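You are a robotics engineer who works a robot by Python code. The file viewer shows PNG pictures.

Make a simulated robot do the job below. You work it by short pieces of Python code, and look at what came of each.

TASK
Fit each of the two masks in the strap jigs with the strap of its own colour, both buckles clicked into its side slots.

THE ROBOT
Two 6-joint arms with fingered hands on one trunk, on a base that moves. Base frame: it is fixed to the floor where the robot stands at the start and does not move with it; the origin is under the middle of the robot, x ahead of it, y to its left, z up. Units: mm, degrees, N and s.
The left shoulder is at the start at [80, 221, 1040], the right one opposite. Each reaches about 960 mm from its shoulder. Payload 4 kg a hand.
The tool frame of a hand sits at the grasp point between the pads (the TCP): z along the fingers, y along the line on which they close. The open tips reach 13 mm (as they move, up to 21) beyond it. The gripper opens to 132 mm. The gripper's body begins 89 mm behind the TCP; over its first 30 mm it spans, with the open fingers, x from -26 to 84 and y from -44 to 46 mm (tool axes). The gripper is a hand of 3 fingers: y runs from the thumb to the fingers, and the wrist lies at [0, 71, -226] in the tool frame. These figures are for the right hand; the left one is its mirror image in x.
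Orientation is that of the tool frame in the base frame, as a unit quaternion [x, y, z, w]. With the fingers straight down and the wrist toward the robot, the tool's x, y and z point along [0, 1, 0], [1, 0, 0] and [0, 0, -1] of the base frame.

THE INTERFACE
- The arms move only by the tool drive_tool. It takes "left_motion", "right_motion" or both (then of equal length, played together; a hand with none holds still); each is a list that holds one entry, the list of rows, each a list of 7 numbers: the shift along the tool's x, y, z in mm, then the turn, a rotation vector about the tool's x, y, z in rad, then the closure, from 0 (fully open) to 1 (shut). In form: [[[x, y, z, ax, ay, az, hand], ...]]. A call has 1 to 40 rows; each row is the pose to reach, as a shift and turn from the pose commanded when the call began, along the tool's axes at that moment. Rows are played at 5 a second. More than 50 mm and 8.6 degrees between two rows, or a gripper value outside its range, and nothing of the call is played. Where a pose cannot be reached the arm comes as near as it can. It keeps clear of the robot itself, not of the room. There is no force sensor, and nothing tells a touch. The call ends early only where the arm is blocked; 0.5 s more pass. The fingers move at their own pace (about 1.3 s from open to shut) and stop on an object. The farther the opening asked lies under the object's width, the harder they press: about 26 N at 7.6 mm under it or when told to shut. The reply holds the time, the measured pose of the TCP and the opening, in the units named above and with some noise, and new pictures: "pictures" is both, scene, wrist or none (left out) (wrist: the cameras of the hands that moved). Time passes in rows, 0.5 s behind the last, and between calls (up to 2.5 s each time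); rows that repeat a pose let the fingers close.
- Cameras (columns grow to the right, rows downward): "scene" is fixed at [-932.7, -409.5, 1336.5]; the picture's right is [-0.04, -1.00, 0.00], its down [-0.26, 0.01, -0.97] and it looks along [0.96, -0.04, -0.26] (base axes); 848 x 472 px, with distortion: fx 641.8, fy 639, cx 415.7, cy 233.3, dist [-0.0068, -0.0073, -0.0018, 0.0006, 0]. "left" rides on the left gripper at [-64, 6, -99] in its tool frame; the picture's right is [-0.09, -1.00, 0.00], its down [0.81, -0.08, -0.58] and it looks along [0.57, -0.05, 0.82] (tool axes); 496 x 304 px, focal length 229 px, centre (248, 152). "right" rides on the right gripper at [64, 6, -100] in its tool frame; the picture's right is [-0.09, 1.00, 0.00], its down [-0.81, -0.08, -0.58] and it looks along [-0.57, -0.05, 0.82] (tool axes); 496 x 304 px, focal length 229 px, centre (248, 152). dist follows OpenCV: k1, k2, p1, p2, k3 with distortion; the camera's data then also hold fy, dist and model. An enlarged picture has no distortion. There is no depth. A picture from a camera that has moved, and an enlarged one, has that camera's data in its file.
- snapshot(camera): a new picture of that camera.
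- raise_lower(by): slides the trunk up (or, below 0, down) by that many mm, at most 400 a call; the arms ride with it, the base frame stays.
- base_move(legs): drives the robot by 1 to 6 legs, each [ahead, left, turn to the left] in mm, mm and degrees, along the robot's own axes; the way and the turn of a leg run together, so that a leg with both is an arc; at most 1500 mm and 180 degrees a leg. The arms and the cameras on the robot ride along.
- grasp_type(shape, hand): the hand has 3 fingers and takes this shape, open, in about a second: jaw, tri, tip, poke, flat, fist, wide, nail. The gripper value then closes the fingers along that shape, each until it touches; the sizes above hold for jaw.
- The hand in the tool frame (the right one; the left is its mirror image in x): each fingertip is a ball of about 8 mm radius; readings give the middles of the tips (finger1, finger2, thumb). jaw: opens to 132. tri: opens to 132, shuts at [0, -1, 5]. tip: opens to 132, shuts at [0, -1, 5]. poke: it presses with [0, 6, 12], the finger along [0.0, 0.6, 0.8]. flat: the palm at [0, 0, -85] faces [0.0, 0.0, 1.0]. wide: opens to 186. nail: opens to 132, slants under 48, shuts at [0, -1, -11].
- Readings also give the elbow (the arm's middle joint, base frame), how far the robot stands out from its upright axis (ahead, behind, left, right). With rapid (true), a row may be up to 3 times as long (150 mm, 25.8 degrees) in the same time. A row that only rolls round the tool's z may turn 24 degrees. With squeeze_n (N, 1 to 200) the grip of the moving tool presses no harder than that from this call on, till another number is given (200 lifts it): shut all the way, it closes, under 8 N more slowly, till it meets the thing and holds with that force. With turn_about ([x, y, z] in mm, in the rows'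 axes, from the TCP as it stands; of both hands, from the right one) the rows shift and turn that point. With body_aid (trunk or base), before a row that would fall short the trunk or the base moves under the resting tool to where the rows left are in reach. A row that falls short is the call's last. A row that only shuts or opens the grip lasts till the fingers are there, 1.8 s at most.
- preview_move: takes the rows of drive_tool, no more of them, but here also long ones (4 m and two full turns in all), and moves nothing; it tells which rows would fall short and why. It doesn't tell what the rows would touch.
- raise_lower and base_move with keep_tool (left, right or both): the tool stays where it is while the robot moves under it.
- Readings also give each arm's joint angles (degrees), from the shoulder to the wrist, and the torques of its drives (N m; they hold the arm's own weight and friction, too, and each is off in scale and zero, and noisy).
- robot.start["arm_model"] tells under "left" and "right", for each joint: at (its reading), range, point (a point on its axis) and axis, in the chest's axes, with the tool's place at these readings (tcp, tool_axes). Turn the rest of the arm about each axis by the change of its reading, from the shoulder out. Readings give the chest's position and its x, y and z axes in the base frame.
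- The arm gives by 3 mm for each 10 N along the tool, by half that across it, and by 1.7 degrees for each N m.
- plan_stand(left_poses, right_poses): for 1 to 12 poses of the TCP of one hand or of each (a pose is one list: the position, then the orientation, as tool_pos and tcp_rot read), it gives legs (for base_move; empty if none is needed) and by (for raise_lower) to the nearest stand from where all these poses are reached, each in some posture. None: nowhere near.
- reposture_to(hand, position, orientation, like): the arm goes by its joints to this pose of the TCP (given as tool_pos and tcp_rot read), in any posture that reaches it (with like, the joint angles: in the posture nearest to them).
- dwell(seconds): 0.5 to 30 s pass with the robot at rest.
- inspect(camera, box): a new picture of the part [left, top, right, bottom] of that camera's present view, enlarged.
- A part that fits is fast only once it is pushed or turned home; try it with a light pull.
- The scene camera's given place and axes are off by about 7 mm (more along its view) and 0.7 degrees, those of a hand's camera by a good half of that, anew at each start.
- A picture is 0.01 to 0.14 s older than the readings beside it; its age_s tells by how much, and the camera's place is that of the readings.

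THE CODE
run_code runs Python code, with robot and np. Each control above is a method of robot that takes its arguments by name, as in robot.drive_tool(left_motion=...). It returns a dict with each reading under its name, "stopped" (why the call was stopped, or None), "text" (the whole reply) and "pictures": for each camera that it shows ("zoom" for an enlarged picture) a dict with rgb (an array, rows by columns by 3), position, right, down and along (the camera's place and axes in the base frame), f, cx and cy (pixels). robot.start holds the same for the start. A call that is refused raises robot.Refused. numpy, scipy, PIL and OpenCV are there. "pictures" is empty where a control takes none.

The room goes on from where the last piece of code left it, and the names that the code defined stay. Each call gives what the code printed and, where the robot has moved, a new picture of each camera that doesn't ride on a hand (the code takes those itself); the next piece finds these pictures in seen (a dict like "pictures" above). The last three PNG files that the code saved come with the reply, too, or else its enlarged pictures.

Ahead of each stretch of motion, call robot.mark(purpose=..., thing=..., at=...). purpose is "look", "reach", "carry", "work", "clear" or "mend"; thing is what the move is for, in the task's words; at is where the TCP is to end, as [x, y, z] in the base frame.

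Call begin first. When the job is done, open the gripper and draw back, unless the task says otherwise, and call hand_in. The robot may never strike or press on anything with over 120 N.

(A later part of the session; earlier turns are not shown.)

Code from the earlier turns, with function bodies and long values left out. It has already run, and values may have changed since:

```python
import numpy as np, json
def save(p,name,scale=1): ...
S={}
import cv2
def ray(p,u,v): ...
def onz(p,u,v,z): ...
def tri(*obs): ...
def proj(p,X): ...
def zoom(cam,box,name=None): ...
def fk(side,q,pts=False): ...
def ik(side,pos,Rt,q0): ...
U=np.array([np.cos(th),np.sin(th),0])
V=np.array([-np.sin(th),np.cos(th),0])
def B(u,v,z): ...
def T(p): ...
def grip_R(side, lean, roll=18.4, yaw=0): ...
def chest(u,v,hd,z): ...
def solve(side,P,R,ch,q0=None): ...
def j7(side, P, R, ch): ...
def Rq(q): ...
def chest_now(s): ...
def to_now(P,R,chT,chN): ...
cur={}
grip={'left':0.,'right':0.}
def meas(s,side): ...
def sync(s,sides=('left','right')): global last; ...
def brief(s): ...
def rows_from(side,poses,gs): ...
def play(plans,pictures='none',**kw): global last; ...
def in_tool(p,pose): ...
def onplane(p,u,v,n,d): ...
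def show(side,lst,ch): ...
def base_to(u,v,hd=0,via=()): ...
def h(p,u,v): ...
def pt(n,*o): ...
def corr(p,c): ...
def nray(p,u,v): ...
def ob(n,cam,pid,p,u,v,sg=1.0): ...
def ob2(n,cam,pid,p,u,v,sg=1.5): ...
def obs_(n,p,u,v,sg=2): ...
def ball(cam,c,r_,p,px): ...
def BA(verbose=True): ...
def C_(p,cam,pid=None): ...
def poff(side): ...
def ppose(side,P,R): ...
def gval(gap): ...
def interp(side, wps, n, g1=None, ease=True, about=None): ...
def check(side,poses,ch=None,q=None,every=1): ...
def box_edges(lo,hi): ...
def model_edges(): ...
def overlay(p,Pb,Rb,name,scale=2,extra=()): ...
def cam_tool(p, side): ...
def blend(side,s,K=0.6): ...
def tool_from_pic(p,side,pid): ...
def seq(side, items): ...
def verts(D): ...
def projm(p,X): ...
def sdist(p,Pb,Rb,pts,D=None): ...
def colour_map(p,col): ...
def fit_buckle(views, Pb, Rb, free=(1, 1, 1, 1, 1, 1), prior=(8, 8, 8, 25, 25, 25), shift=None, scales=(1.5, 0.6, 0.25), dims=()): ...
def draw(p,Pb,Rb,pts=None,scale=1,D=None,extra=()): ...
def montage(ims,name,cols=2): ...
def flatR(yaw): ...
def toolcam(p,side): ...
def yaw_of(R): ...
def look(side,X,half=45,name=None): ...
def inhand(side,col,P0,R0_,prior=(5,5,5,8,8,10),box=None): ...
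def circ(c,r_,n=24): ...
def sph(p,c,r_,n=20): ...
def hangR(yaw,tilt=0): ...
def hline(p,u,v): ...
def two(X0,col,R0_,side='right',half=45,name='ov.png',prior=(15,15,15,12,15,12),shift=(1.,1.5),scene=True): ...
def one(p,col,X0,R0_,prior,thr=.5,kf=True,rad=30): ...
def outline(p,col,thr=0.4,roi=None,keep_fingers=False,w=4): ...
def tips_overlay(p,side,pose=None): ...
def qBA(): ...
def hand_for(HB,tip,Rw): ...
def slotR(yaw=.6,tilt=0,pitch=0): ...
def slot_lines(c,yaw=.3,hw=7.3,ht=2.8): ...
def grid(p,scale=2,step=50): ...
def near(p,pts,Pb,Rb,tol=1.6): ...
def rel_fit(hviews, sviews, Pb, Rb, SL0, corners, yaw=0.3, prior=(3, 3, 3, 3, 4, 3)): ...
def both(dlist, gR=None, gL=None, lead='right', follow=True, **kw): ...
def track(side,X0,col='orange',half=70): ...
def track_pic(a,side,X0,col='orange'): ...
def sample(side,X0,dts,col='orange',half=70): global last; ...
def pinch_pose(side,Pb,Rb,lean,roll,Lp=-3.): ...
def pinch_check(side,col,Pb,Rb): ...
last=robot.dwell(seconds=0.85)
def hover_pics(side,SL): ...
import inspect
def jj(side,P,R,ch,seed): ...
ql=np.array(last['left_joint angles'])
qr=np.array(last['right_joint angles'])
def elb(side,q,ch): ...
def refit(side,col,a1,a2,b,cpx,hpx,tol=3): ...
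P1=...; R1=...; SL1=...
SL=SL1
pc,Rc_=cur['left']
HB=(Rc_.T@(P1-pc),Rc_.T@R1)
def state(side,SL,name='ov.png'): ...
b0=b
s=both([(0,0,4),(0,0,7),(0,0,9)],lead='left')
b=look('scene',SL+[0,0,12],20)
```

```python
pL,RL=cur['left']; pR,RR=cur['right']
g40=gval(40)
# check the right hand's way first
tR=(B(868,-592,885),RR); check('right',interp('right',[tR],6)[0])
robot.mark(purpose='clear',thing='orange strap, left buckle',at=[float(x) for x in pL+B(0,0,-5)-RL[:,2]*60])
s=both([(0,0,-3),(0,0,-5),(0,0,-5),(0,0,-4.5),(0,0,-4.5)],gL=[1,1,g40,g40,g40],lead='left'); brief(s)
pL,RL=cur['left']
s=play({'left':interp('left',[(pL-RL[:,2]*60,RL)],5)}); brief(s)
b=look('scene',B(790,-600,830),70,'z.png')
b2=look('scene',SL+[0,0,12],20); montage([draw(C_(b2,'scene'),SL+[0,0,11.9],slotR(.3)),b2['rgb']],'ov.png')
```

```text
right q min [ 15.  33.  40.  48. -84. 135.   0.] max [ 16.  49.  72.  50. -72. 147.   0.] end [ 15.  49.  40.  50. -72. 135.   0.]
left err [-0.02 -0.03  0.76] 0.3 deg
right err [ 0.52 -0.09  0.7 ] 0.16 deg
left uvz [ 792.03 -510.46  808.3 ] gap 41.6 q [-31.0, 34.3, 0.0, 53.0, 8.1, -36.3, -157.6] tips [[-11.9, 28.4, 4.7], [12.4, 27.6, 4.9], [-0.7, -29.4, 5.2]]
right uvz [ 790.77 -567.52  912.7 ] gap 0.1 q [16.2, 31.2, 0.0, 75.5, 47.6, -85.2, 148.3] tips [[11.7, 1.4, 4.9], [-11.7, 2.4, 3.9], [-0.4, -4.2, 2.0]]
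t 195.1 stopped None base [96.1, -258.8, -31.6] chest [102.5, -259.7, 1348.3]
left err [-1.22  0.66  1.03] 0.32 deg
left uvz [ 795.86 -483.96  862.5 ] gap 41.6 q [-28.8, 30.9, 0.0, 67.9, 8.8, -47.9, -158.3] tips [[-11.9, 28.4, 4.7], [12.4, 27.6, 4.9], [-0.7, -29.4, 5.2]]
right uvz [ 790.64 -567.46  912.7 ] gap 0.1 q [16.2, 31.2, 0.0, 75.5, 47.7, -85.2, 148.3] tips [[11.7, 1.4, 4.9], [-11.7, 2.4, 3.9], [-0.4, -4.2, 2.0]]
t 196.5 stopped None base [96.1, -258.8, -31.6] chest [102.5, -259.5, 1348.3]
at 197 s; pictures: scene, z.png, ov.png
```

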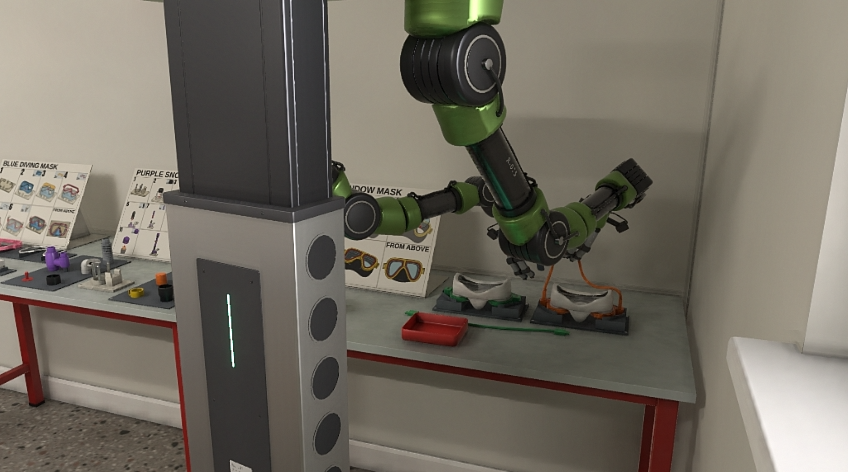

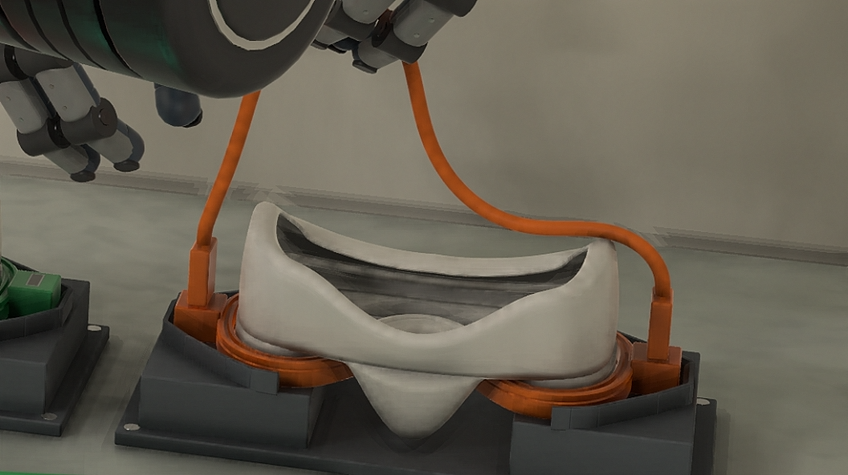

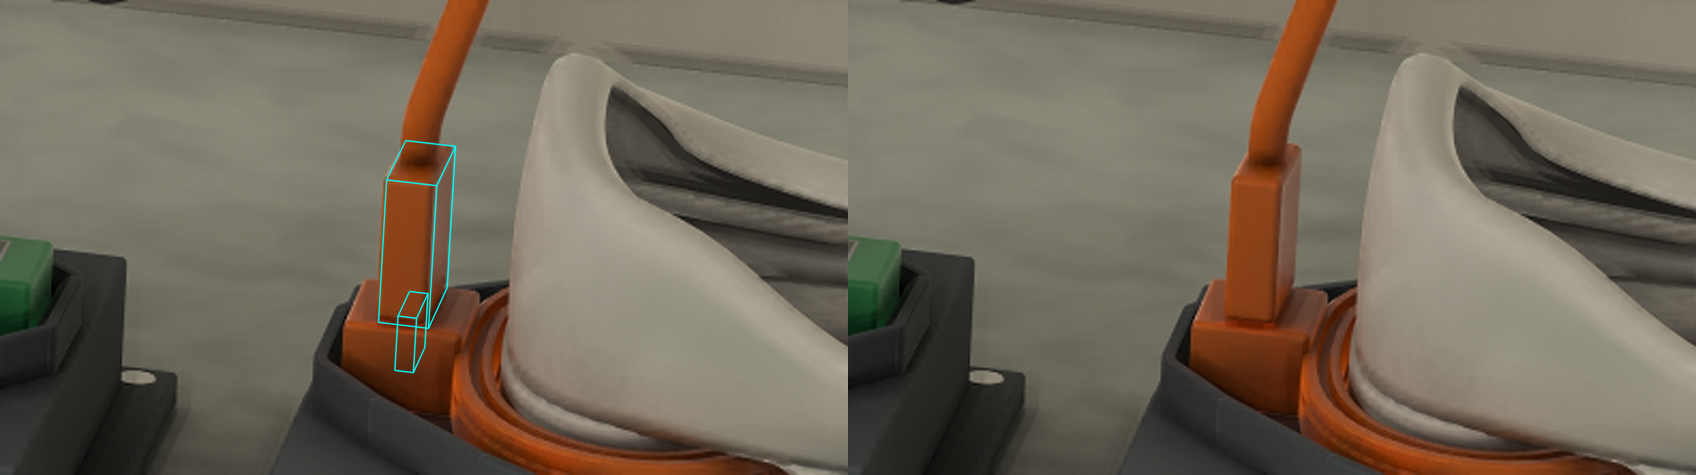

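```python
pz=C_(b,'scene')
for px in [(170,196),(700,252),(820,266)]: print('wall',T(onz(pz,*px,749.5)))
gz=look('scene',B(680,-330,755),75,'g1.png')
gz2=look('scene',B(660,-250,760),30); montage([grid(gz2)],'g2.png',1)
```

```text
wall [1043.81 -463.66  749.5 ]
wall [1049.33 -702.18  749.5 ]
wall [1048.65 -753.59  749.5 ]
at 197 s; pictures: g1.png, g2.png
```

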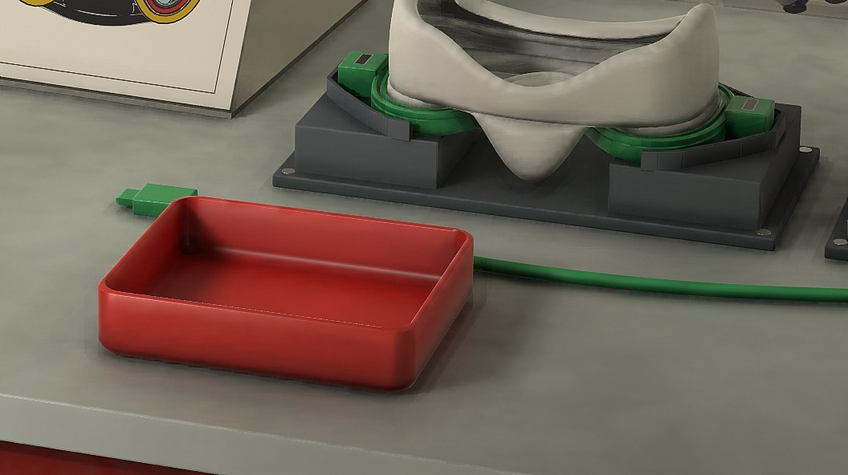

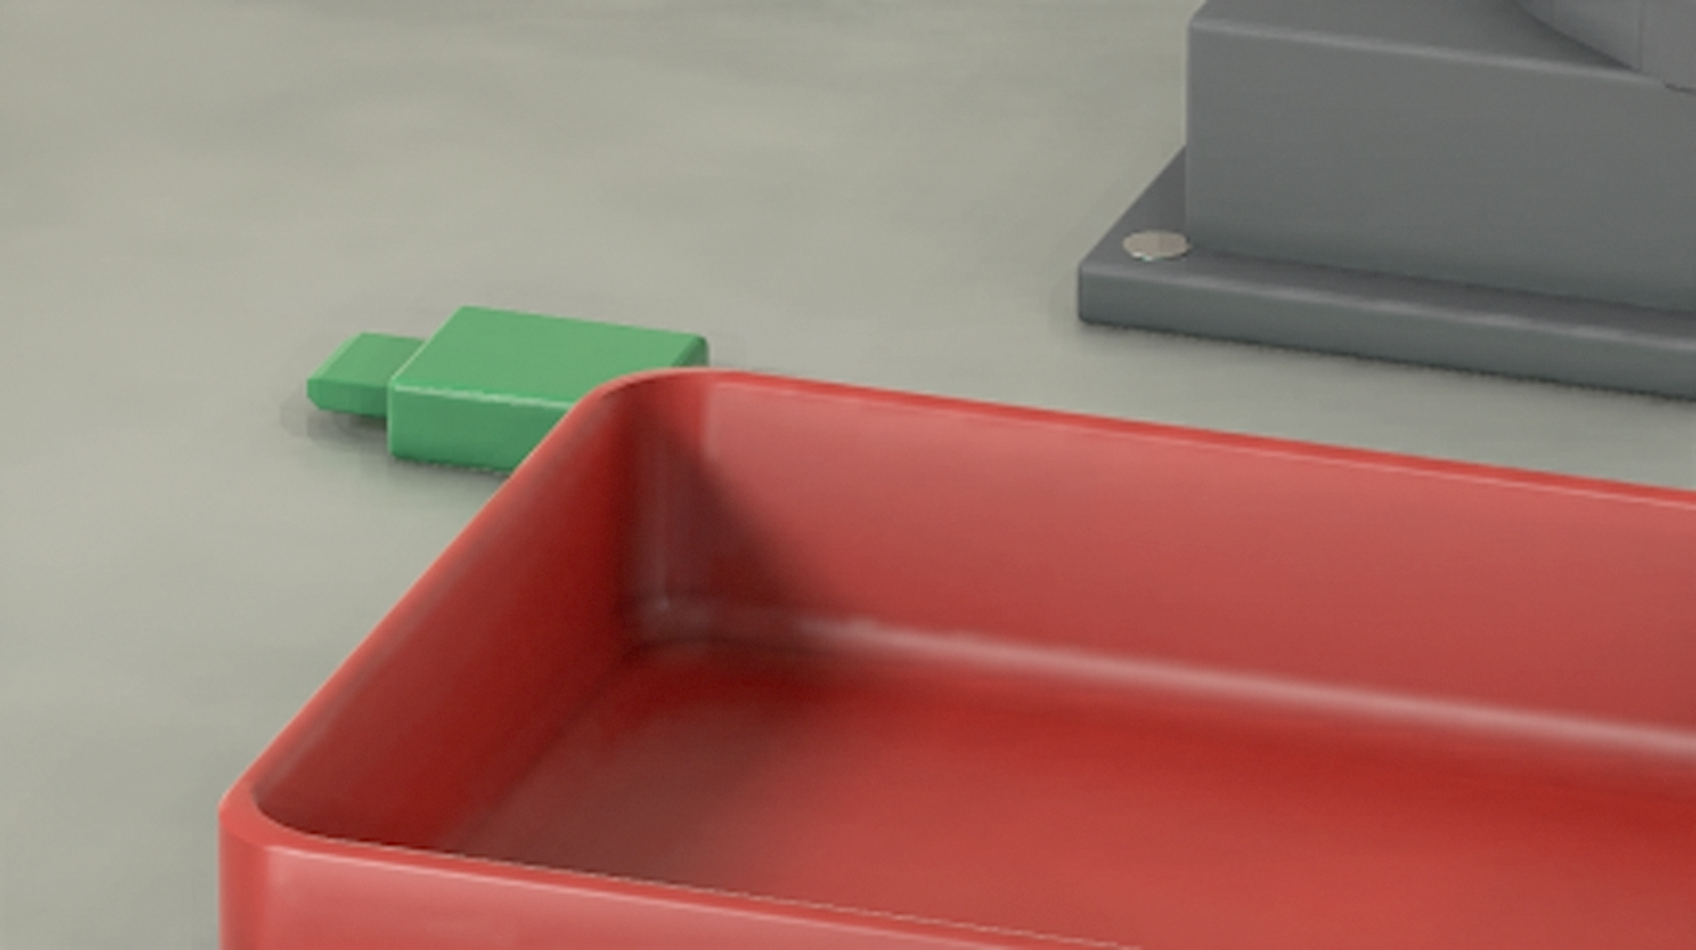

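```python
import linecache
fn=inspect.getsourcefile(rel_fit) or rel_fit.__code__.co_filename; print(fn)
pre=fn.rstrip('>').rstrip('0123456789')
keys=[k for k in linecache.cache if k.startswith(pre)]; print(len(keys),keys[:3],keys[-2:])
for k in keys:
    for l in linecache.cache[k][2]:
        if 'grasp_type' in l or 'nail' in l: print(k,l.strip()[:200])
```

```text
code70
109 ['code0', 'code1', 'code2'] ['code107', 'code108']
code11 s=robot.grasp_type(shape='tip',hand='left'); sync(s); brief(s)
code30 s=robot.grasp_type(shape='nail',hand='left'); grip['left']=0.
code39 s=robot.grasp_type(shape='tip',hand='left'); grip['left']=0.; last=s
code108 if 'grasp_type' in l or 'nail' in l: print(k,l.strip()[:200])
at 197 s; pictures: none, as the robot has not moved
```

```python
pg=C_(gz,'scene'); pg2=C_(gz2,'scene')
print('tray front bottom',[T(onz(pg,*px,749.5)).round() for px in [(125,357),(385,390)]])
uf=T(onz(pg,250,373,749.5))[0]; zr=T(onplane(pg,250,309,U,uf))[2]; print('front u',uf,'rim z',zr)
print('rim back',[T(onz(pg,*px,zr)).round() for px in [(200,196),(330,211),(455,227)]],'left',T(onz(pg,135,240,zr)).round(),'right',T(onz(pg,447,280,zr)).round())
print('cord',[T(onz(pg,*px,752.5)).round() for px in [(480,263),(600,281),(720,291),(840,294)]])
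print('plate',[T(onz(pg,*px,749.5)).round() for px in [(273,186),(773,250)]])
pts=outline(pg2,'green',keep_fingers=True); pts=pts[(pts[:,0]<360)&(pts[:,1]>140)&(pts[:,1]<245)]
Pg,Rg_=fit_buckle([(pg2,pts)],B(681.4,-213.4,753.5),flatR(2),free=(1,1,0,0,0,1),prior=(8,8,8,25,25,10),scales=(3,1.5,.6,.25)); print(T(Pg),yaw_of(Rg_))
montage([draw(pg2,Pg,Rg_,pts)],'ov.png',1)
sn=C_(robot.snapshot(camera='scene')['pictures']['scene'],'scene'); print('leg',T(onplane(sn,181,340,U,505)),T(onplane(sn,187,465,U,505)))
KL={'edge':(B(681,-213,760),grip_R('left',0,0,2)),'lift':(B(678,-250,850),grip_R('left',0,0,2)),'rel':(B(672,-400,773),grip_R('left',-25,0,2)),
    'pinch':ppose('left',B(672,-410,778),grip_R('left',-25,18.5,0)),'high':ppose('left',B(640,-500,1075),grip_R('left',-5,18.5,0)),
    'gL':ppose('left',B(785,-271,805),grip_R('left',-25,18.5,0)),'gL-8':ppose('left',B(785,-271,805),grip_R('left',-25,18.5,-8))}
KR={'ring':(B(676,-350,770),grip_R('right',-25,8,0)),'up':(B(672,-440,890),grip_R('right',-38,8,0)),'pinch':ppose('right',B(640,-545,778),grip_R('right',-22,19.5,0)),
    'gR':ppose('right',B(788,-447,805),grip_R('right',-23,19.5,0)),'gR+8':ppose('right',B(788,-447,805),grip_R('right',-23,19.5,8))}
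for st in [(188,-50,-10,1349),(188,0,-10,1349),(188,40,-10,1349),(188,0,0,1349),(170,0,-10,1349),(188,0,-10,1300),(188,-40,-15,1320)]:
    ch=chest(*st); print(st)
    print('  L',{k:(lambda r:(int(r[0][3]),int(r[0][6]),int(r[1])))(jj('left',*v,ch,ql)) for k,v in KL.items()})
    o={k:jj('right',*v,ch,qr) for k,v in KR.items()}
    print('  R',{k:(int(r[0][3]),int(r[0][5]),int(r[0][6]),int(r[1])) for k,r in o.items()},'elbow px',[proj(sn,elb('right',o[k][0],ch)[1]).round().tolist() for k in ('ring','up','pinch','gR')])
print([proj(sn,x).round().tolist() for x in (B(676,-350,770),B(672,-410,778),B(640,-545,778),B(785,-271,800),B(788,-447,800))])
```

```text
tray front bottom [array([ 530., -252.,  750.]), array([ 536., -357.,  750.])]
front u 532.5721554636809 rim z 776.3715258461058
rim back [array([ 639., -244.,  776.]), array([ 642., -301.,  776.]), array([ 643., -355.,  776.])] left [ 583. -236.  776.] right [ 587. -367.  776.]
cord [array([ 665., -360.,  752.]), array([ 664., -411.,  752.]), array([ 671., -460.,  752.]), array([ 685., -507.,  752.])]
plate [array([ 726., -248.,  750.]), array([ 730., -471.,  750.])]
fit inl ['111/143 rms 0.12'] sd [ 0.1   0.07  8.   25.   25.    0.46] shifts [-0.  0.]
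[ 682.09 -212.96  753.5 ] 1.0401062533993954
leg [505.   350.65 667.24] [505.   370.98 297.77]
(188, -50, -10, 1349)
  L {'edge': (79, -122, 0), 'lift': (86, -127, 0), 'rel': (59, -99, 0), 'pinch': (62, -123, 0), 'high': (57, -135, 0), 'gL': (73, -155, 0), 'gL-8': (71, -169, 0)}
  R {'ring': (89, -69, 150, 0), 'up': (89, -90, 156, 0), 'pinch': (69, -87, 120, 0), 'gR': (57, -73, 130, 0), 'gR+8': (50, -77, 123, 0)} elbow px [[390.0, 277.0], [431.0, 262.0], [450.0, 257.0], [458.0, 226.0]]
(188, 0, -10, 1349)
  L {'edge': (69, -118, 0), 'lift': (76, -122, 0), 'rel': (42, -90, 0), 'pinch': (47, -114, 0), 'high': (31, -127, 0), 'gL': (65, -148, 0), 'gL-8': (62, -164, 0)}
  R {'ring': (85, -72, 145, 0), 'up': (82, -92, 151, 0), 'pinch': (58, -87, 114, 0), 'gR': (46, -73, 124, 0), 'gR+8': (36, -76, 115, 0)} elbow px [[378.0, 270.0], [424.0, 251.0], [447.0, 241.0], [451.0, 210.0]]
(188, 40, -10, 1349)
  L {'edge': (59, -113, 0), 'lift': (66, -118, 0), 'rel': (12, -73, 4), 'pinch': (25, -100, 0), 'high': (12, -120, 21), 'gL': (56, -143, 0), 'gL-8': (53, -160, 0)}
  R {'ring': (80, -75, 141, 0), 'up': (75, -93, 148, 0), 'pinch': (46, -86, 109, 0), 'gR': (33, -72, 117, 0), 'gR+8': (12, -71, 103, 2)} elbow px [[370.0, 263.0], [418.0, 241.0], [448.0, 223.0], [449.0, 191.0]]
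(188, 0, 0, 1349)
  L {'edge': (58, -117, 0), 'lift': (65, -122, 0), 'rel': (12, -78, 3), 'pinch': (24, -107, 0), 'high': (12, -123, 16), 'gL': (51, -150, 0), 'gL-8': (47, -168, 0)}
  R {'ring': (90, -76, 142, 0), 'up': (87, -97, 150, 0), 'pinch': (63, -92, 113, 0), 'gR': (57, -78, 125, 0), 'gR+8': (50, -82, 118, 0)} elbow px [[370.0, 269.0], [419.0, 252.0], [442.0, 243.0], [443.0, 222.0]]
(170, 0, -10, 1349)
  L {'edge': (66, -118, 0), 'lift': (73, -123, 0), 'rel': (37, -90, 0), 'pinch': (42, -115, 0), 'high': (23, -126, 0), 'gL': (60, -150, 0), 'gL-8': (57, -166, 0)}
  R {'ring': (82, -71, 145, 0), 'up': (79, -91, 151, 0), 'pinch': (54, -85, 114, 0), 'gR': (39, -70, 121, 0), 'gR+8': (23, -72, 110, 0)} elbow px [[380.0, 268.0], [425.0, 248.0], [450.0, 237.0], [455.0, 200.0]]
(188, 0, -10, 1300)
  L {'edge': (77, -122, 0), 'lift': (82, -126, 0), 'rel': (54, -98, 0), 'pinch': (58, -121, 0), 'high': (33, -130, 0), 'gL': (73, -148, 0), 'gL-8': (71, -162, 0)}
  R {'ring': (93, -78, 150, 0), 'up': (88, -97, 158, 0), 'pinch': (68, -93, 121, 0), 'gR': (57, -79, 131, 0), 'gR+8': (50, -83, 124, 0)} elbow px [[379.0, 295.0], [428.0, 273.0], [445.0, 268.0], [448.0, 239.0]]
(188, -40, -15, 1320)
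  L {'edge': (86, -124, 0), 'lift': (92, -129, 0), 'rel': (68, -101, 0), 'pinch': (71, -124, 0), 'high': (61, -136, 0), 'gL': (81, -153, 0), 'gL-8': (79, -166, 0)}
  R {'ring': (90, -72, 153, 0), 'up': (88, -91, 159, 0), 'pinch': (70, -88, 123, 0), 'gR': (55, -74, 132, 0), 'gR+8': (48, -78, 124, 0)} elbow px [[391.0, 290.0], [435.0, 272.0], [451.0, 268.0], [458.0, 233.0]]
[[466.0, 315.0], [491.0, 316.0], [547.0, 329.0], [448.0, 285.0], [517.0, 293.0]]
at 197 s; pictures: ov.png
```

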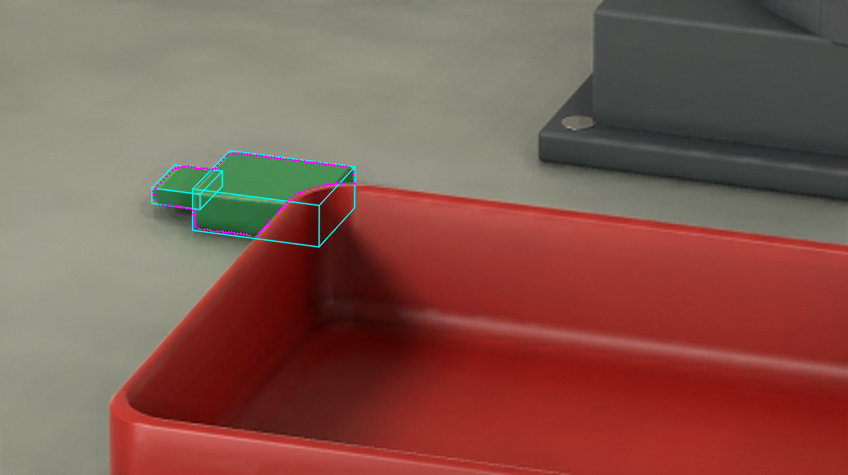

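```python
gr=look('scene',B(690,-569.6,755),20); p=C_(gr,'scene'); pts=outline(p,'green',keep_fingers=True)
c=proj(p,B(690,-572,753.5)); pts=pts[np.linalg.norm(pts-c,axis=1)<150]
PgR,RgR=fit_buckle([(p,pts)],B(690,-569.6,753.5),flatR(180),free=(1,1,0,0,0,1),prior=(8,8,8,25,25,20),scales=(4,1.5,.6,.25)); print(T(PgR),yaw_of(RgR))
w=look('scene',B(690,-520,765),60)
montage([draw(p,PgR,RgR,pts),w['rgb']],'ov.png')
yR=yaw_of(RgR)%360-180
KR={'edge':(PgR+[0,0,6.5],grip_R('right',0,0,yR)),'lift':(B(685,-540,840),grip_R('right',0,0,yR)),'rel':(B(665,-430,773),grip_R('right',-25,0,0)),
    'pinch':ppose('right',B(665,-420,778),grip_R('right',-23,19.5,0)),'high':ppose('right',B(685,-270,1075),grip_R('right',-5,19.5,0)),'high2':ppose('right',B(685,-270,1075),grip_R('right',-15,19.5,0)),
    'gR':ppose('right',B(788,-447,805),grip_R('right',-23,19.5,0)),'gR+8':ppose('right',B(788,-447,805),grip_R('right',-23,19.5,8))}
KL={'ring':(B(675,-465,770),grip_R('left',-25,8,0)),'up':(B(668,-400,890),grip_R('left',-38,8,0)),'pinch':ppose('left',B(685,-220,778),grip_R('left',-25,18.5,0)),
    'gL':ppose('left',B(785,-271,805),grip_R('left',-25,18.5,0)),'gL-8':ppose('left',B(785,-271,805),grip_R('left',-25,18.5,-8))}
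for st in [(188,-205,-10,1349),(188,-50,-10,1349),(188,-25,-10,1349),(188,0,-10,1349),(188,-25,-5,1349),(188,-25,-10,1380)]:
    ch=chest(*st); print(st)
    print('  L',{k:(lambda r:(int(r[0][3]),int(r[0][6]),int(r[1])))(jj('left',*v,ch,ql)) for k,v in KL.items()})
    o={k:jj('right',*v,ch,qr) for k,v in KR.items()}
    print('  R',{k:(int(r[0][3]),int(r[0][5]),int(r[0][6]),int(r[1])) for k,r in o.items()},'elbow px',[proj(sn,elb('right',o[k][0],ch)[1]).round().tolist() for k in ('edge','pinch','high','gR')])
print([proj(sn,x).round().tolist() for x in (PgR,B(665,-420,778),B(685,-220,778),B(785,-271,800),B(788,-447,800))])
```

```text
fit inl ['157/204 rms 0.16'] sd [ 0.11  0.06  8.   25.   25.    0.42] shifts [-0.  0.]
[ 690.26 -569.14  753.5 ] -179.0881797331042
(188, -205, -10, 1349)
  L {'ring': (78, -121, 0), 'up': (108, -132, 0), 'pinch': (104, -180, 0), 'gL': (90, -176, 0), 'gL-8': (87, -187, 0)}
  R {'edge': (92, -60, 157, 0), 'lift': (106, -72, 164, 0), 'rel': (97, -62, 169, 0), 'pinch': (96, -67, 147, 0), 'high': (122, -107, 182, 0), 'high2': (124, -102, 187, 0), 'gR': (74, -66, 146, 0), 'gR+8': (70, -71, 139, 0)} elbow px [[471.0, 287.0], [460.0, 293.0], [449.0, 237.0], [496.0, 255.0]]
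(188, -50, -10, 1349)
  L {'ring': (35, -97, 0), 'up': (85, -115, 0), 'pinch': (92, -151, 0), 'gL': (73, -155, 0), 'gL-8': (71, -169, 0)}
  R {'edge': (77, -62, 136, 0), 'lift': (94, -74, 145, 0), 'rel': (86, -73, 150, 0), 'pinch': (84, -80, 131, 0), 'high': (125, -111, 171, 0), 'high2': (124, -107, 176, 0), 'gR': (57, -73, 130, 0), 'gR+8': (50, -77, 123, 0)} elbow px [[429.0, 261.0], [411.0, 270.0], [409.0, 236.0], [458.0, 226.0]]
(188, -25, -10, 1349)
  L {'ring': (12, -80, 2), 'up': (80, -112, 0), 'pinch': (89, -147, 0), 'gL': (69, -151, 0), 'gL-8': (67, -167, 0)}
  R {'edge': (73, -62, 134, 0), 'lift': (91, -74, 143, 0), 'rel': (83, -74, 148, 0), 'pinch': (80, -81, 129, 0), 'high': (125, -111, 169, 0), 'high2': (123, -108, 174, 0), 'gR': (52, -73, 127, 0), 'gR+8': (44, -77, 119, 0)} elbow px [[425.0, 256.0], [407.0, 266.0], [403.0, 235.0], [454.0, 219.0]]
(188, 0, -10, 1349)
  L {'ring': (12, -78, 20), 'up': (75, -110, 0), 'pinch': (86, -143, 0), 'gL': (65, -148, 0), 'gL-8': (62, -164, 0)}
  R {'edge': (69, -62, 131, 0), 'lift': (87, -74, 140, 0), 'rel': (79, -75, 145, 0), 'pinch': (77, -83, 127, 0), 'high': (124, -111, 167, 0), 'high2': (121, -108, 172, 0), 'gR': (46, -73, 124, 0), 'gR+8': (36, -76, 115, 0)} elbow px [[421.0, 250.0], [403.0, 261.0], [397.0, 233.0], [451.0, 210.0]]
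(188, -25, -5, 1349)
  L {'ring': (12, -81, 16), 'up': (76, -113, 0), 'pinch': (86, -148, 0), 'gL': (63, -152, 0), 'gL-8': (60, -168, 0)}
  R {'edge': (76, -64, 132, 0), 'lift': (93, -76, 141, 0), 'rel': (85, -76, 147, 0), 'pinch': (83, -83, 128, 0), 'high': (128, -113, 169, 0), 'high2': (126, -109, 174, 0), 'gR': (58, -76, 128, 0), 'gR+8': (51, -80, 121, 0)} elbow px [[421.0, 257.0], [403.0, 266.0], [403.0, 236.0], [450.0, 225.0]]
(188, -25, -10, 1380)
  L {'ring': (12, -75, 18), 'up': (76, -110, 0), 'pinch': (84, -147, 0), 'gL': (63, -152, 0), 'gL-8': (60, -169, 0)}
  R {'edge': (67, -58, 131, 0), 'lift': (86, -70, 140, 0), 'rel': (77, -70, 144, 0), 'pinch': (75, -78, 125, 0), 'high': (124, -106, 167, 0), 'high2': (122, -104, 171, 0), 'gR': (44, -69, 122, 0), 'gR+8': (33, -72, 113, 0)} elbow px [[427.0, 238.0], [408.0, 249.0], [397.0, 228.0], [458.0, 199.0]]
[[560.0, 332.0], [494.0, 317.0], [416.0, 304.0], [448.0, 285.0], [517.0, 293.0]]
at 197 s; pictures: ov.png
```

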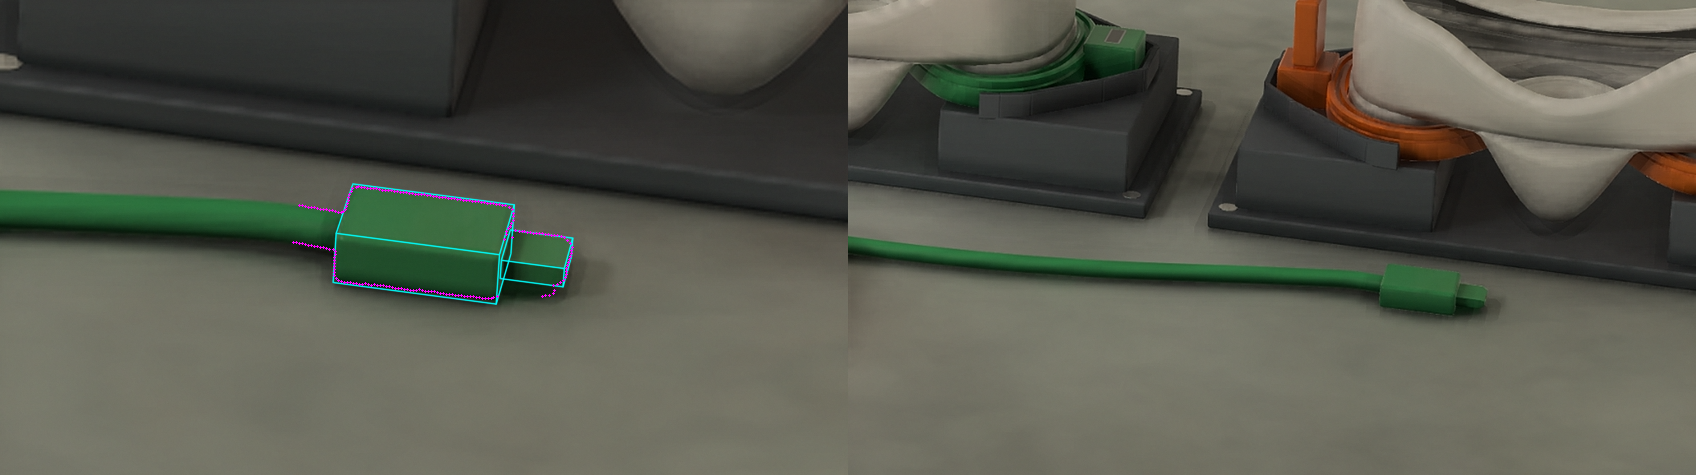

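```python
blend('left',last,.5); blend('right',last,.5)
RR=cur['right'][1]
plR=interp('right',[(B(868,-592,885),RR)],9)
plL=interp('left',[(B(750,-478,890),grip_R('left',-25,13,0)),(B(690,-478,890),grip_R('left',-25,8,0))],9,gval(44))
check('left',plL[0]); check('right',plR[0])
robot.mark(purpose='clear',thing='orange strap: lay the cord behind the mask',at=plR[0][-1][0].tolist())
s=play({'left':plL,'right':plR}); brief(s)
s=robot.grasp_type(shape='tip',hand='right'); grip['right']=0.; last=s; brief(s)
b=look('scene',B(810,-600,830),70,'z.png')
save(robot.snapshot(camera='right')['pictures']['right'],'r.png',2)
```

```text
left q min [ -40.   19.   69.  -15.  -64. -155.    0.] max [ -29.   30.   92.    7.  -49. -128.    0.] end [ -40.   19.   92.  -15.  -64. -128.    0.]
right q min [ 15.  32.  39.  48. -84. 135.   0.] max [ 16.  49.  73.  50. -72. 147.   0.] end [ 15.  49.  39.  50. -72. 135.   0.]
left err [-1.05 -0.42  1.  ] 0.11 deg
right err [ 0.02 -1.32  0.4 ] 0.08 deg
left uvz [ 688.95 -478.42  891.  ] gap 44.1 q [-39.7, 18.3, 0.0, 93.0, -14.4, -64.2, -128.1] tips [[-12.6, 28.9, 5.6], [11.4, 30.2, 5.3], [1.0, -31.3, 4.6]]
right uvz [ 868.02 -593.32  885.4 ] gap 0.1 q [15.2, 48.3, 0.0, 40.7, 50.0, -72.7, 135.4] tips [[11.7, 1.4, 4.9], [-11.7, 2.4, 3.9], [-0.4, -4.2, 2.0]]
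t 199.5 stopped None base [96.1, -258.8, -31.6] chest [102.4, -259.6, 1348.3]
left uvz [ 689.02 -478.61  891.  ] gap 44.1 q [-39.7, 18.3, 0.0, 93.0, -14.5, -64.2, -128.1] tips [[-12.6, 28.9, 5.6], [11.4, 30.2, 5.3], [1.0, -31.3, 4.6]]
right uvz [ 867.92 -593.36  885.5 ] gap 130.4 q [15.2, 48.3, 0.0, 40.7, 50.0, -72.7, 135.4] tips [[11.7, 64.6, 7.5], [-12.2, 65.3, 8.0], [0.1, -71.1, 4.7]]
t 200.4 stopped None base [96.1, -258.8, -31.6] chest [102.4, -259.6, 1348.3]
at 201 s; pictures: scene, z.png, r.png
```

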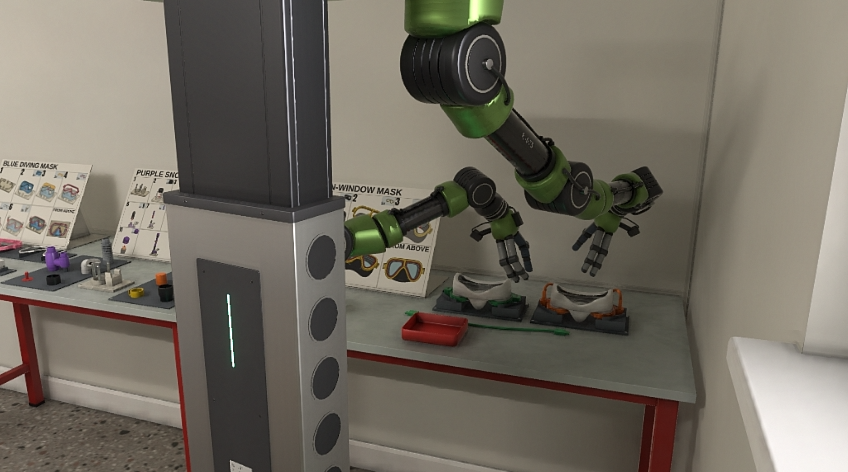

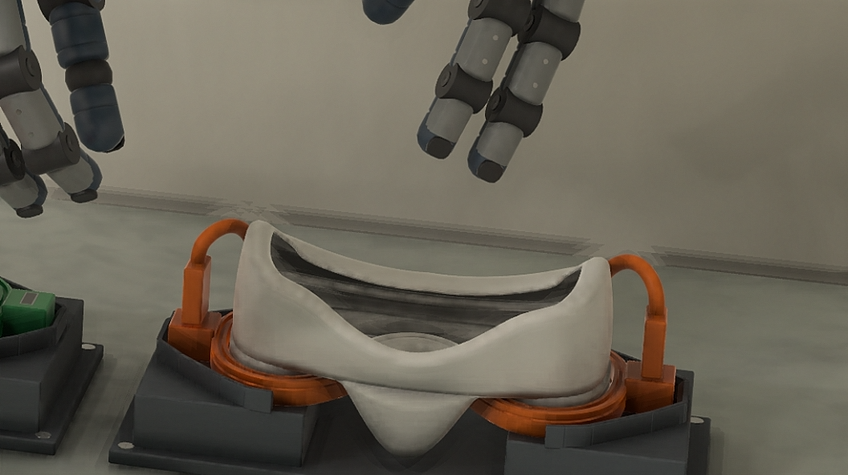

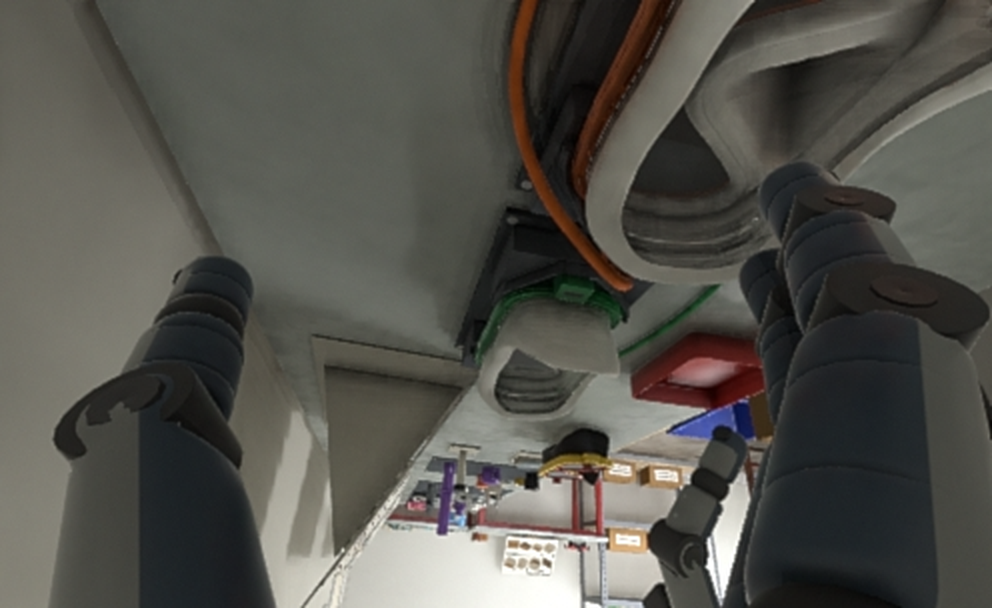

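```python
blend('right',last,.5)
Rg=grip_R('right',0,0,yR)
plR=interp('right',[(B(790,-592,905),grip_R('right',-20,10,3)),(B(700,-575,870),grip_R('right',-5,3,yR)),(PgR+[0,0,55],Rg)],15,gval(34),about=[0,0,0]); check('right',plR[0])
robot.mark(purpose='reach',thing='green strap, right buckle',at=(PgR+[0,0,6.5]).tolist())
s=play({'right':plR},squeeze_n=200); brief(s)
old=dict(cur)
s=robot.base_move(legs=base_to(198,-65,-10),keep_tool='both'); print(s['stopped']); brief(s); sync(s)
for sd in ('left','right'): print(sd,T(cur[sd][0]-old[sd][0]))
S['g1']=look('right',PgR,70)
p=C_(S['g1'],'right'); pts=outline(p,'green')
P2,R2_=fit_buckle([(p,pts)],PgR,RgR,free=(1,1,0,0,0,1),prior=(30,30,8,25,25,25),scales=(5,1.5,.6,.25)); print(T(P2),yaw_of(R2_))
pt_,Rt_=tool_from_pic(S['g1'],'right',None); print(T(pt_),T(cur['right'][0]))
montage([draw(p,P2,R2_,pts,2),cv2.resize(robot.snapshot(camera='left')['pictures']['left']['rgb'],None,fx=2,fy=2)],'ov.png',2)
```

```text
right q min [  9.   6.  46.  14. -83. 138.   0.] max [ 16.  46. 104.  49. -68. 159.   0.] end [  9.   6. 100.  14. -68. 159.   0.]
right err [ 0.6  -0.08  0.2 ] 0.28 deg
left uvz [ 688.98 -478.51  891.  ] gap 44.1 q [-39.6, 18.4, 0.0, 92.8, -14.4, -64.1, -128.2] tips [[-12.6, 28.9, 5.6], [11.4, 30.2, 5.3], [1.0, -31.3, 4.6]]
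right uvz [ 690.86 -569.23  808.7 ] gap 30.7 q [8.8, 5.9, 0.0, 100.0, 13.8, -68.3, 159.3] tips [[11.8, 19.6, 3.8], [-11.3, 18.1, 2.8], [0.7, -16.6, 1.0]]
t 204.3 stopped None base [96.1, -258.8, -31.6] chest [100.7, -260.0, 1349.2]
[[-10.656599906828546, 141.55074175087, 0.3000000000000007]]
None
left uvz [ 688.59 -480.81  890.9 ] gap 44.2 q [-49.6, 36.1, 0.0, 64.4, -23.8, -57.1, -114.2] tips [[-12.6, 28.9, 5.6], [11.4, 30.2, 5.3], [1.0, -31.3, 4.6]]
right uvz [ 690.47 -571.53  810.2 ] gap 34.0 q [26.1, 13.8, 0.0, 89.9, 24.1, -71.4, 141.9] tips [[12.0, 24.2, 5.0], [-11.2, 25.4, 5.6], [0.0, -26.0, 4.1]]
t 208.1 stopped None base [158.9, -129.3, -31.3] chest [165.5, -135.0, 1348.5]
left [-1.41 -2.81  0.9 ]
right [ 0.21 -2.38  1.7 ]
fit inl ['153/208 rms 0.19'] sd [ 0.06  0.07  8.   25.   25.    0.27] shifts [-0.  0.]
[ 689.44 -567.64  753.5 ] -178.36366994437373
[ 691.45 -571.47  811.22] [ 690.47 -571.53  810.2 ]
at 208 s; pictures: scene, ov.png
```

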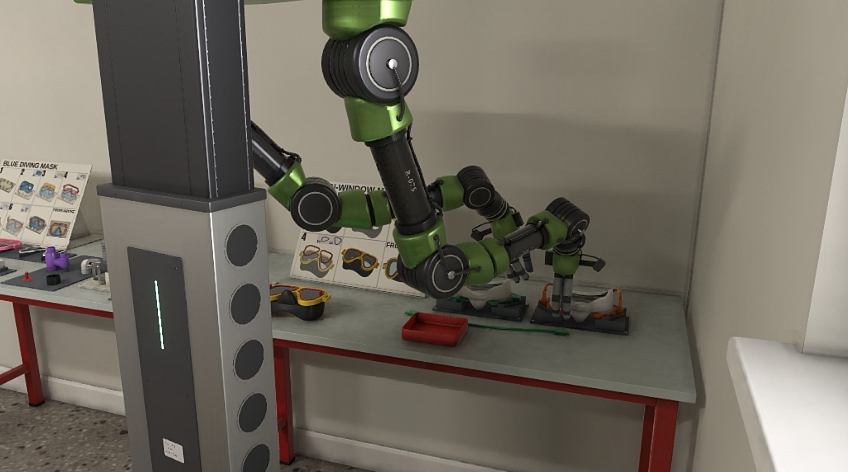

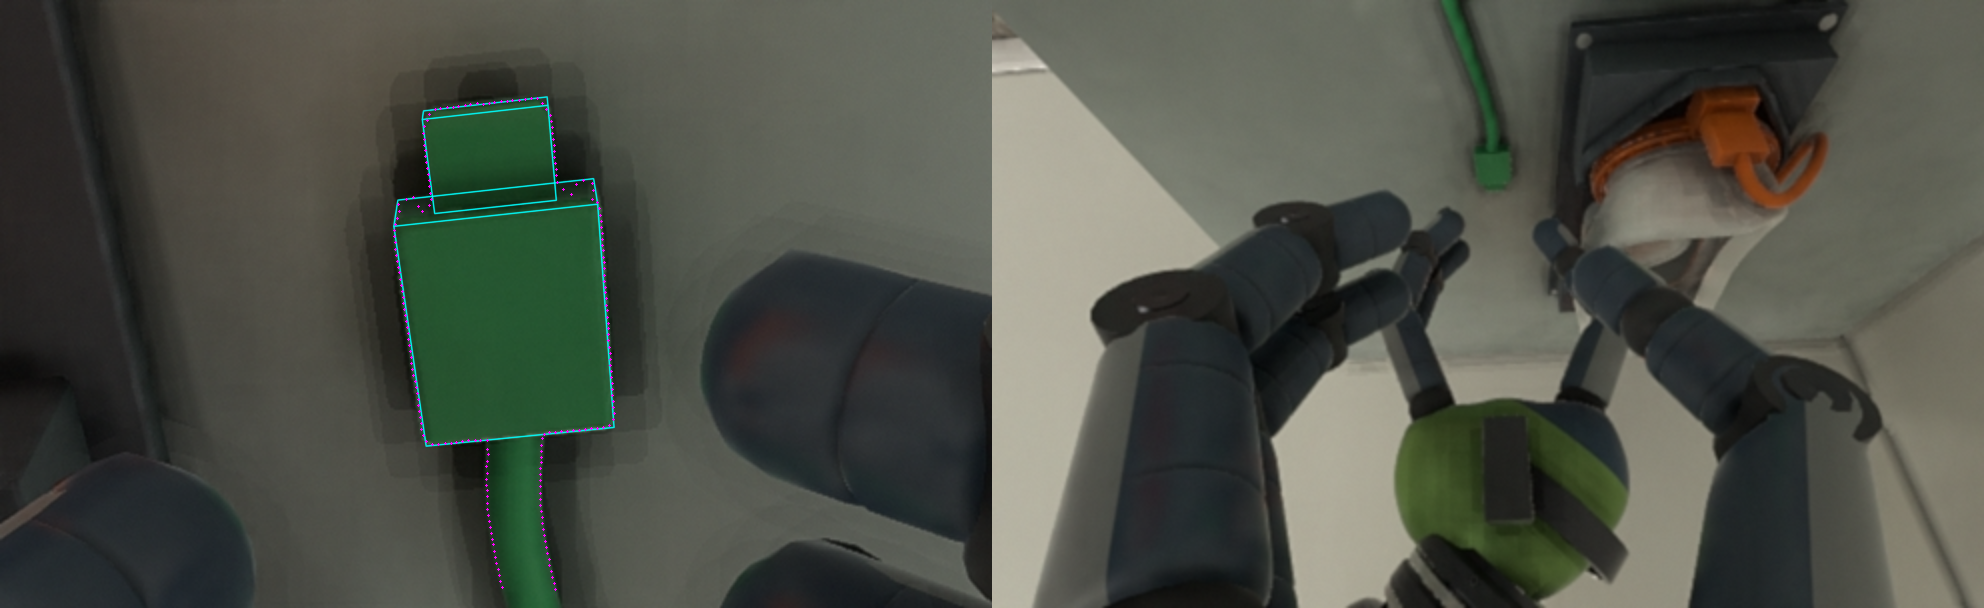

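```python
lw=robot.snapshot(camera='left')['pictures']['left']; pl_=C_(lw,'left')
print('lens rim',T(onz(pl_,1591/2-496,182/2,786)),'collar',T(onz(pl_,1585/2-496,150/2,785)),'skirt',T(onplane(pl_,1583/2-496,228/2,V,-585)),'plate',T(onz(pl_,1560/2-496,200/2,756)))
print('thumb tip',T(onplane(pl_,1549/2-496,233/2,V,-571.5)),'finger tip',T(onplane(pl_,1457/2-496,252/2,V,-559.5)),'finger knuckle out',T(onplane(pl_,1385/2-496,330/2,V,-559.5)),'thumb out',T(onplane(pl_,1628/2-496,335/2,V,-571.5)))
z=zoom('left',[180,40,380,200],'z.png'); save(z,'z.png',2)
save(robot.snapshot(camera='right')['pictures']['right'],'r.png',2)
```

```text
lens rim [ 738.96 -554.23  786.  ] collar [ 733.49 -533.87  785.  ] skirt [ 738.   -585.    790.88] plate [ 729.68 -599.34  756.  ]
thumb tip [ 716.9 -571.5  803.8] finger tip [ 669.71 -559.5   821.92] finger knuckle out [ 637.8  -559.5   862.93] thumb out [ 747.54 -571.5   865.18]
at 208 s; pictures: z.png, r.png
```

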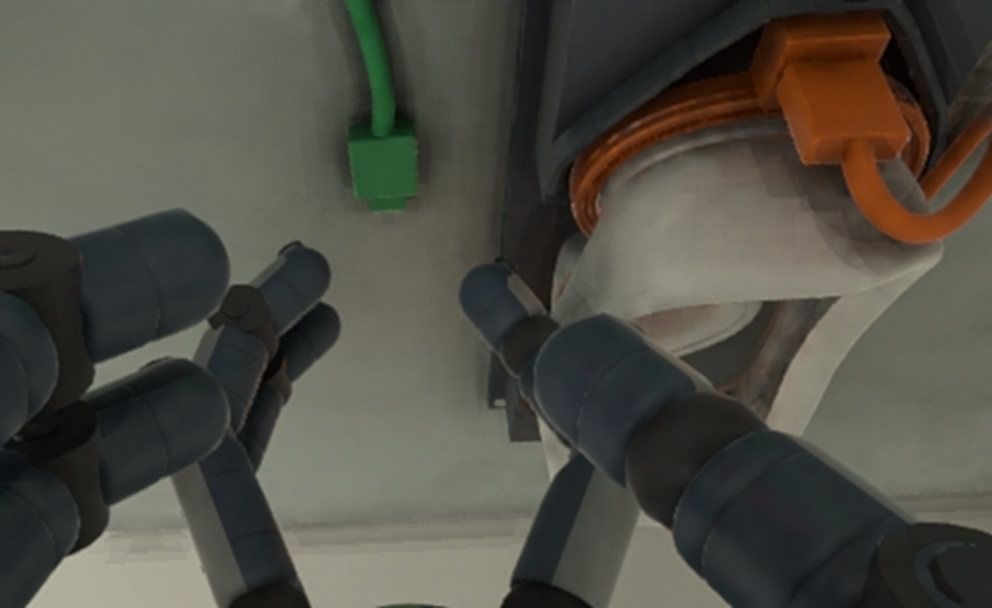

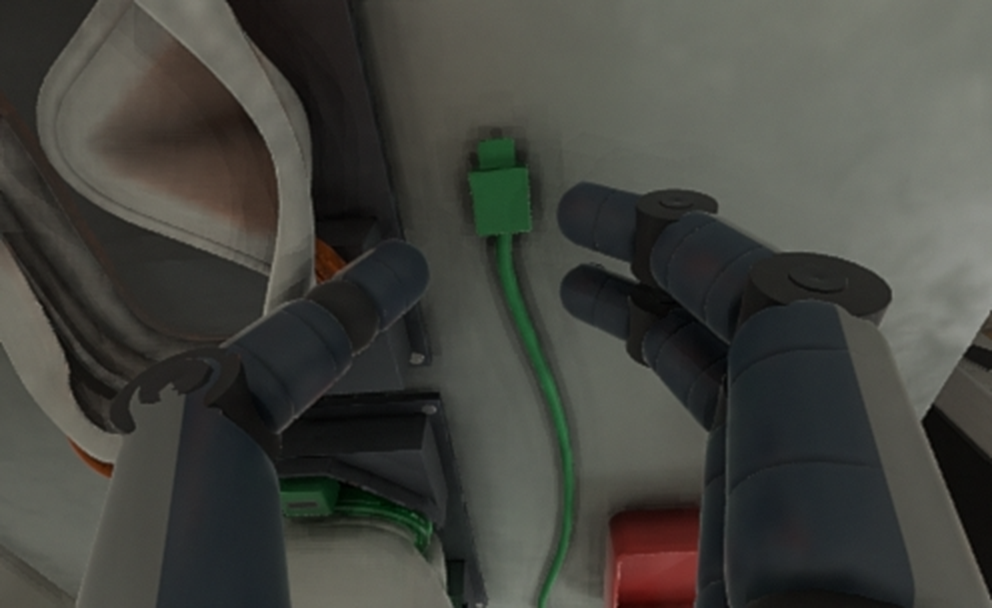

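```python
rw=robot.snapshot(camera='right')['pictures']['right']; pr_=C_(rw,'right'); prt=toolcam(rw,'right')
def ontool(p,px,x):
    o,d=ray(p,*px); return o+d*(x-o[0])/d[0]
for nm,px,x in [('knuckle outer',(112,415),9),('ring centre',(175,392),10),('ring low',(190,350),9),('mid link outer',(235,343),3),('mid link outer2',(300,297),3),('distal outer',(360,257),3),('tip end',(400,239),2),('prox outer',(100,500),6)]:
    print(nm,ontool(prt,np.array(px)/2,x).round(1))
# skirt front wall: intersect right-camera rays along its silhouette with the scene camera's view of the top edge
zs=look('scene',B(742,-570,795),25); ps=C_(zs,'scene')
ex=[]
for px,c in [((311,150),0),((313,200),0),((313,250),0),((305,295),0)]:
    o,d=ray(pr_,*(np.array(px)/2)); 
    Xs=[o+d*(zz-o[2])/d[2] for zz in (785,795,805,815)]; print(px,[T(x).round(1).tolist() for x in Xs]); ex+=list(zip(Xs[:-1],Xs[1:]))
montage([draw(ps,None,None,scale=2,extra=ex)],'ov.png',1)
```

```text
knuckle outer [  9.  -60.4 -50. ]
ring centre [ 10.  -51.3 -46.7]
ring low [  9.  -56.3 -34.4]
mid link outer [  3.  -54.6 -25.4]
mid link outer2 [  3.  -46.3  -9.1]
distal outer [  3.  -36.2   8.9]
tip end [  2.  -27.4  20. ]
prox outer [  6.  -54.3 -63.3]
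(311, 150) [[739.3, -598.6, 785.0], [735.1, -601.2, 795.0], [730.8, -603.8, 805.0], [726.6, -606.3, 815.0]]
(313, 200) [[743.3, -584.5, 785.0], [738.7, -588.2, 795.0], [734.1, -591.9, 805.0], [729.6, -595.6, 815.0]]
(313, 250) [[748.3, -568.5, 785.0], [743.4, -573.5, 795.0], [738.4, -578.4, 805.0], [733.4, -583.4, 815.0]]
(305, 295) [[756.2, -552.3, 785.0], [750.6, -558.5, 795.0], [745.0, -564.8, 805.0], [739.4, -571.0, 815.0]]
at 208 s; pictures: ov.png
```

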